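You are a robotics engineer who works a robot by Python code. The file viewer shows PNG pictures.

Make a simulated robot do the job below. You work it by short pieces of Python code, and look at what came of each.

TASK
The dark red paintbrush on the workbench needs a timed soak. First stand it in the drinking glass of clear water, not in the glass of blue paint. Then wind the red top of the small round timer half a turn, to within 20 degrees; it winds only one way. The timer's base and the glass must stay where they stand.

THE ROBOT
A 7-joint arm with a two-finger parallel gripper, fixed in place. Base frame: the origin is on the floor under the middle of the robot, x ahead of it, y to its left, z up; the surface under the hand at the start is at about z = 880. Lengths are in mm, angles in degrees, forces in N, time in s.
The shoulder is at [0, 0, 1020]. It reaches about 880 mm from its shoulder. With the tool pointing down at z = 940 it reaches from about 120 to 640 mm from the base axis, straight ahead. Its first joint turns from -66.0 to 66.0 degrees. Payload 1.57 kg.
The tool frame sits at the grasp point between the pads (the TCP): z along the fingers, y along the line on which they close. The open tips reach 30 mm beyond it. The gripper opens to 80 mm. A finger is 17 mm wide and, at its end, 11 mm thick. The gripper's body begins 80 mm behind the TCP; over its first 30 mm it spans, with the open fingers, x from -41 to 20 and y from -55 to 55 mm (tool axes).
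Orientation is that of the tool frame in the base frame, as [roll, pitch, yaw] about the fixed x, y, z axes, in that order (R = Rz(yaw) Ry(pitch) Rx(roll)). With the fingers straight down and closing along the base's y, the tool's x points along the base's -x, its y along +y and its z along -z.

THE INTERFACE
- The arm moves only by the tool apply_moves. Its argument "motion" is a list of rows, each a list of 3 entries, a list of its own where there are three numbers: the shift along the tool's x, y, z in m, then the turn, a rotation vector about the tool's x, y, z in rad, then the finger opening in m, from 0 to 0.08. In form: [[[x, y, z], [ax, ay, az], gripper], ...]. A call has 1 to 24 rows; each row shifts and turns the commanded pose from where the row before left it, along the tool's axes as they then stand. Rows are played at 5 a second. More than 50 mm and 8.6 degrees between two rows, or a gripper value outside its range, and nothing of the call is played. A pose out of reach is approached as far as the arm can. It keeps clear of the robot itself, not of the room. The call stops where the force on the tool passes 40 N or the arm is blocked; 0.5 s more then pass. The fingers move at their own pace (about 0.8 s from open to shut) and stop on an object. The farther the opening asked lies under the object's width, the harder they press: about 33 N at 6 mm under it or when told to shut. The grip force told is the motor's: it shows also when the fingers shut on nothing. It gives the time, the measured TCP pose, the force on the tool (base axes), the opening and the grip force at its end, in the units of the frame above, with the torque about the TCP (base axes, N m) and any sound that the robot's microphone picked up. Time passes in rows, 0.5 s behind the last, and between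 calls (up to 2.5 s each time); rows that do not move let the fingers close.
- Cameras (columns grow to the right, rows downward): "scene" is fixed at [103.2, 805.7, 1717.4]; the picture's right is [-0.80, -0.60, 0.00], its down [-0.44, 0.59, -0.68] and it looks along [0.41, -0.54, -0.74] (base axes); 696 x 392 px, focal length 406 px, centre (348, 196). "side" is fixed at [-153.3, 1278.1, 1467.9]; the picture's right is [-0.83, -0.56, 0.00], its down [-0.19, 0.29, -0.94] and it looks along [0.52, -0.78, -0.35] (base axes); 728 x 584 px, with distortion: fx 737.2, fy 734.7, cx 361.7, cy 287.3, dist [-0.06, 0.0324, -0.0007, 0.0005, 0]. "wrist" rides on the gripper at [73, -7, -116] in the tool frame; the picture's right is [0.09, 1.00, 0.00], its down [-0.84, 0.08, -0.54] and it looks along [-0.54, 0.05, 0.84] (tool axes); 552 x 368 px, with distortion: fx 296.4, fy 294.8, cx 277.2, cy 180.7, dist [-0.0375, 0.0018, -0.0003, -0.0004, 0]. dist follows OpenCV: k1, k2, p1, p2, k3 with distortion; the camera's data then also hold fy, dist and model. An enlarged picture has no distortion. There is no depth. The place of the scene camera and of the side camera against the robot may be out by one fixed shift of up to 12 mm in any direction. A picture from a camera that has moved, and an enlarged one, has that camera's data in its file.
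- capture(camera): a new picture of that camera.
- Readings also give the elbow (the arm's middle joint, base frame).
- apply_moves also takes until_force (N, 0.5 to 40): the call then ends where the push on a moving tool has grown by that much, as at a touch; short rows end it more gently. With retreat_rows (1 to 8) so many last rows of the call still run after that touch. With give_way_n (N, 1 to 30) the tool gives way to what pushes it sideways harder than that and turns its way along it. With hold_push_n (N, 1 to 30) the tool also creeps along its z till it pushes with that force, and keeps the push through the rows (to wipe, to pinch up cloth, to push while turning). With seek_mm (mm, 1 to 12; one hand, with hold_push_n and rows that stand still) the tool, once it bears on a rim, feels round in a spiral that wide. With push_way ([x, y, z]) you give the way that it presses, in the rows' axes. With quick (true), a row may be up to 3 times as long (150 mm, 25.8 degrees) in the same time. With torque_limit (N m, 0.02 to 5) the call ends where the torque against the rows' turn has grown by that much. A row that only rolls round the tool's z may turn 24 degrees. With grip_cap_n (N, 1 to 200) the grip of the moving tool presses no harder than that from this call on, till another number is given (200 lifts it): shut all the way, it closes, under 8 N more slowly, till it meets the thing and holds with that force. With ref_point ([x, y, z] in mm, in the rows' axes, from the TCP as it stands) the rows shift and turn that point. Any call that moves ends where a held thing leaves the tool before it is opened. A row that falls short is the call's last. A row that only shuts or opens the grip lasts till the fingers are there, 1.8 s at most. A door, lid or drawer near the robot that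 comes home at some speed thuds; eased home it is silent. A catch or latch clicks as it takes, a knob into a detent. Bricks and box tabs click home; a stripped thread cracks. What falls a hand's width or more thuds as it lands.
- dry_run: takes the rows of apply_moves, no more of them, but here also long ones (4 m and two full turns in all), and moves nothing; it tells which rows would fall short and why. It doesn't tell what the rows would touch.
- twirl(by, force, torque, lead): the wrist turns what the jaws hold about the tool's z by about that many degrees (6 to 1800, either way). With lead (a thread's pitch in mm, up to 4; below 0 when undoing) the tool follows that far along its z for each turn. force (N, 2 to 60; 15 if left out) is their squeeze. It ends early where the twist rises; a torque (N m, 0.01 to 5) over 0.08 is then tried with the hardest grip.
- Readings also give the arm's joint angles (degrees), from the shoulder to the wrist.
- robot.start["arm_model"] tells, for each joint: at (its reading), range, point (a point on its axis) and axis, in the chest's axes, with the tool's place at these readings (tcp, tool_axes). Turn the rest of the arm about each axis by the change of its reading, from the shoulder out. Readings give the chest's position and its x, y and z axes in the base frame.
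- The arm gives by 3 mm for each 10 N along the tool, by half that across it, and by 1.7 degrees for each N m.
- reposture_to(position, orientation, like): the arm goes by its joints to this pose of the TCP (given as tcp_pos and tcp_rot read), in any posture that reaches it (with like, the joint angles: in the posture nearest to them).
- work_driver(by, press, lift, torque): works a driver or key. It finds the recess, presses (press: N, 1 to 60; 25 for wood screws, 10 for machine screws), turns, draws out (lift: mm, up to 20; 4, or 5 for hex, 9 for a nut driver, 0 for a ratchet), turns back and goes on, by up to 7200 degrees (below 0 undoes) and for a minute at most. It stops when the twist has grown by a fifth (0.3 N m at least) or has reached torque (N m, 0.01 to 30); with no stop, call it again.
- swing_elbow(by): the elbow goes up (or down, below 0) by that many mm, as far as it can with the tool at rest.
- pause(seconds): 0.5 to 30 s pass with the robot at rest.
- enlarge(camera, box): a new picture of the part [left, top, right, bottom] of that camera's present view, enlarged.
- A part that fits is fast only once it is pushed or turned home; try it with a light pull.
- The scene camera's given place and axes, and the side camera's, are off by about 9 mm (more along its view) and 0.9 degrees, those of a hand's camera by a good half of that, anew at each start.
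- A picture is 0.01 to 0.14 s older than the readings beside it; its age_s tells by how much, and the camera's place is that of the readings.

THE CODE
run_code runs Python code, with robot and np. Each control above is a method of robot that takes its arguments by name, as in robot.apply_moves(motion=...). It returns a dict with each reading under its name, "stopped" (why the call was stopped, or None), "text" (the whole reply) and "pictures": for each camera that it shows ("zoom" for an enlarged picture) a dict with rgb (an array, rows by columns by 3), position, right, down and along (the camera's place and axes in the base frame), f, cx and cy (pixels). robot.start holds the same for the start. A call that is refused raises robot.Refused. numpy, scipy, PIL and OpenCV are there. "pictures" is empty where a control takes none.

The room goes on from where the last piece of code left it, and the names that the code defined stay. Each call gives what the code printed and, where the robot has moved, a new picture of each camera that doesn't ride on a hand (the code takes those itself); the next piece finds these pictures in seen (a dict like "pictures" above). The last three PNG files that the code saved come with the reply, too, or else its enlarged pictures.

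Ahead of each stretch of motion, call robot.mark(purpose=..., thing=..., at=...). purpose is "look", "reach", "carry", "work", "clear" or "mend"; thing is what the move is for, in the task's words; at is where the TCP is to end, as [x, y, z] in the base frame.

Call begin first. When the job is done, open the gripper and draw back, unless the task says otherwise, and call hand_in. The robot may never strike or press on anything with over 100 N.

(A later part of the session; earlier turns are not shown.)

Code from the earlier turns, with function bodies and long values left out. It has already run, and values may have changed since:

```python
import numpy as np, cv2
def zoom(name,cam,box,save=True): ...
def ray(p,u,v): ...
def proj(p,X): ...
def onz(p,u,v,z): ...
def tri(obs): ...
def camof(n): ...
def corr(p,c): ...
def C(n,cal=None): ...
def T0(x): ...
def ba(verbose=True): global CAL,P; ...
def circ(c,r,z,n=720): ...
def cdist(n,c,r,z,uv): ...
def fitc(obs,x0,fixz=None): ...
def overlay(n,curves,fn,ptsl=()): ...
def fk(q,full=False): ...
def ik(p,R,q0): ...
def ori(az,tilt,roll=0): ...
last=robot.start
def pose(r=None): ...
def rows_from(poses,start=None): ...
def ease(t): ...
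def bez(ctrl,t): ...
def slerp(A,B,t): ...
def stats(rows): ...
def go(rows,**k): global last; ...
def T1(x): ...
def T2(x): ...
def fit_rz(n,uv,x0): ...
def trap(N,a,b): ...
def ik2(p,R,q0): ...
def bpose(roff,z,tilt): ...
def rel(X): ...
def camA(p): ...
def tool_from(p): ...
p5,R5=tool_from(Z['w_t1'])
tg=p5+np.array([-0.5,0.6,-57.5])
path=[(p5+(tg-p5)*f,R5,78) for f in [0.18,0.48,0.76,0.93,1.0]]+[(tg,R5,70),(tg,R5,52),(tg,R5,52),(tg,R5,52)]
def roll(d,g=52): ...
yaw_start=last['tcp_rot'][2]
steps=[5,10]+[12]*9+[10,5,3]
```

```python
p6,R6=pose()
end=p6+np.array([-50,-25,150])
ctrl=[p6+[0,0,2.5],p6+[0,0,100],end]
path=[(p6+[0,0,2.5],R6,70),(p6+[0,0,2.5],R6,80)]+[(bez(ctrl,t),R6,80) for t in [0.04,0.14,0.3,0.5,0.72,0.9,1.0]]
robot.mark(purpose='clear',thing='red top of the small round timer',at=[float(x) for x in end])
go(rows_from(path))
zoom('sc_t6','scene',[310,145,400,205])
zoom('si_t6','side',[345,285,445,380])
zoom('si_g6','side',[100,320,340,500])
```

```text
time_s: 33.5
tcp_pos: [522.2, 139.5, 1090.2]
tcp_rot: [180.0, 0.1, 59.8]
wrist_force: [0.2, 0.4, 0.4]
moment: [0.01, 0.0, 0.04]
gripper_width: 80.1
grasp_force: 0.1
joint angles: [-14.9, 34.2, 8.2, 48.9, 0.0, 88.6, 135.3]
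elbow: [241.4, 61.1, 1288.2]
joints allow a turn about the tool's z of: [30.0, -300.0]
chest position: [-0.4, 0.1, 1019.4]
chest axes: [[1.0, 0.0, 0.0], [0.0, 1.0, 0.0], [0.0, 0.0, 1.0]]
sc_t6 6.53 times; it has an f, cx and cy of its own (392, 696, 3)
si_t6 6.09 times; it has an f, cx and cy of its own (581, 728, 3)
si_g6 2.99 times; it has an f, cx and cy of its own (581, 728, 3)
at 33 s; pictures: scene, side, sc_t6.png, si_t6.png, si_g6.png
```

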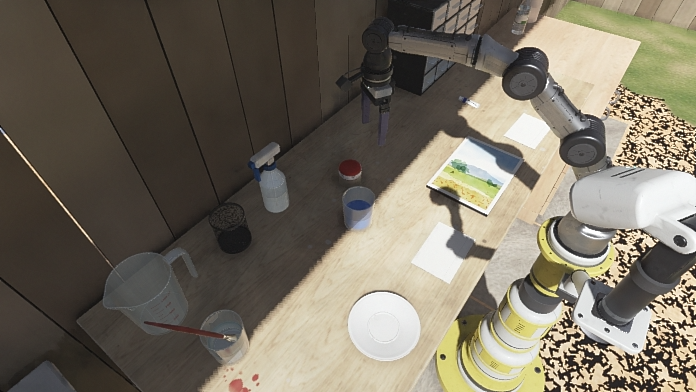

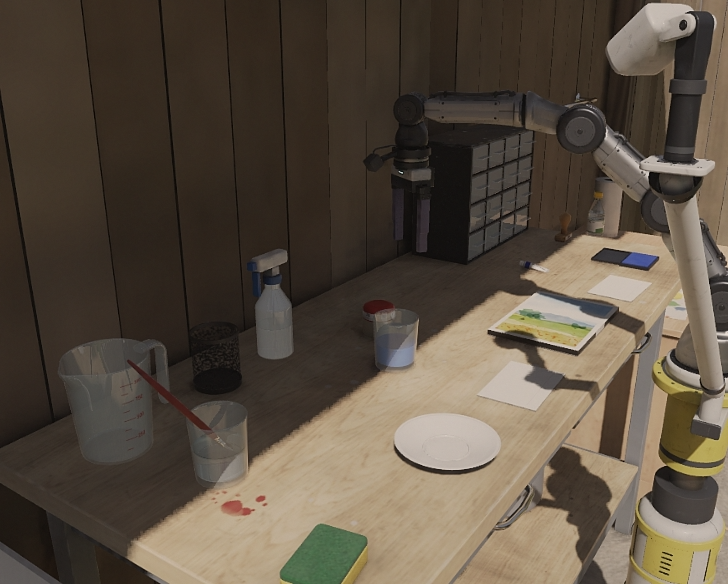

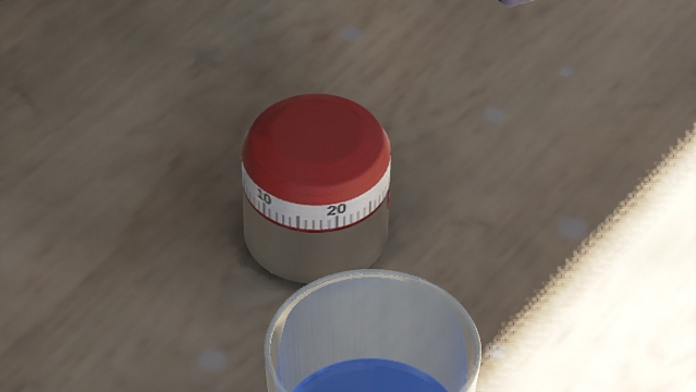

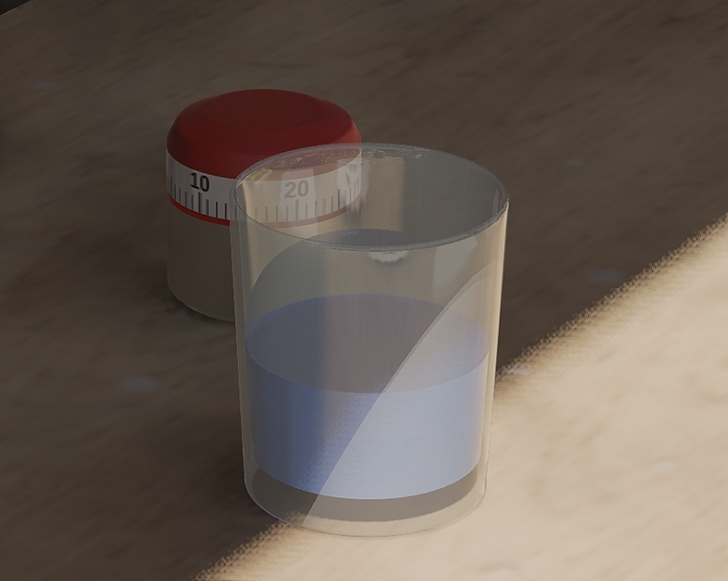

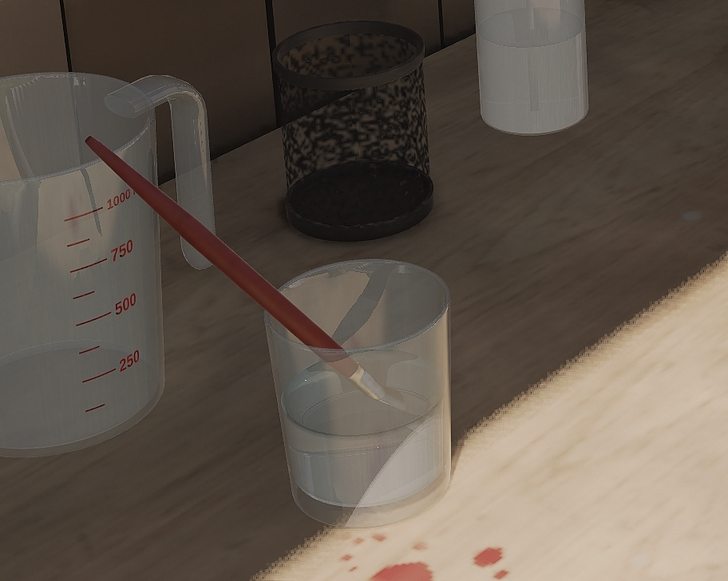

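Request:
hand_in()

```text
Handed in.
```

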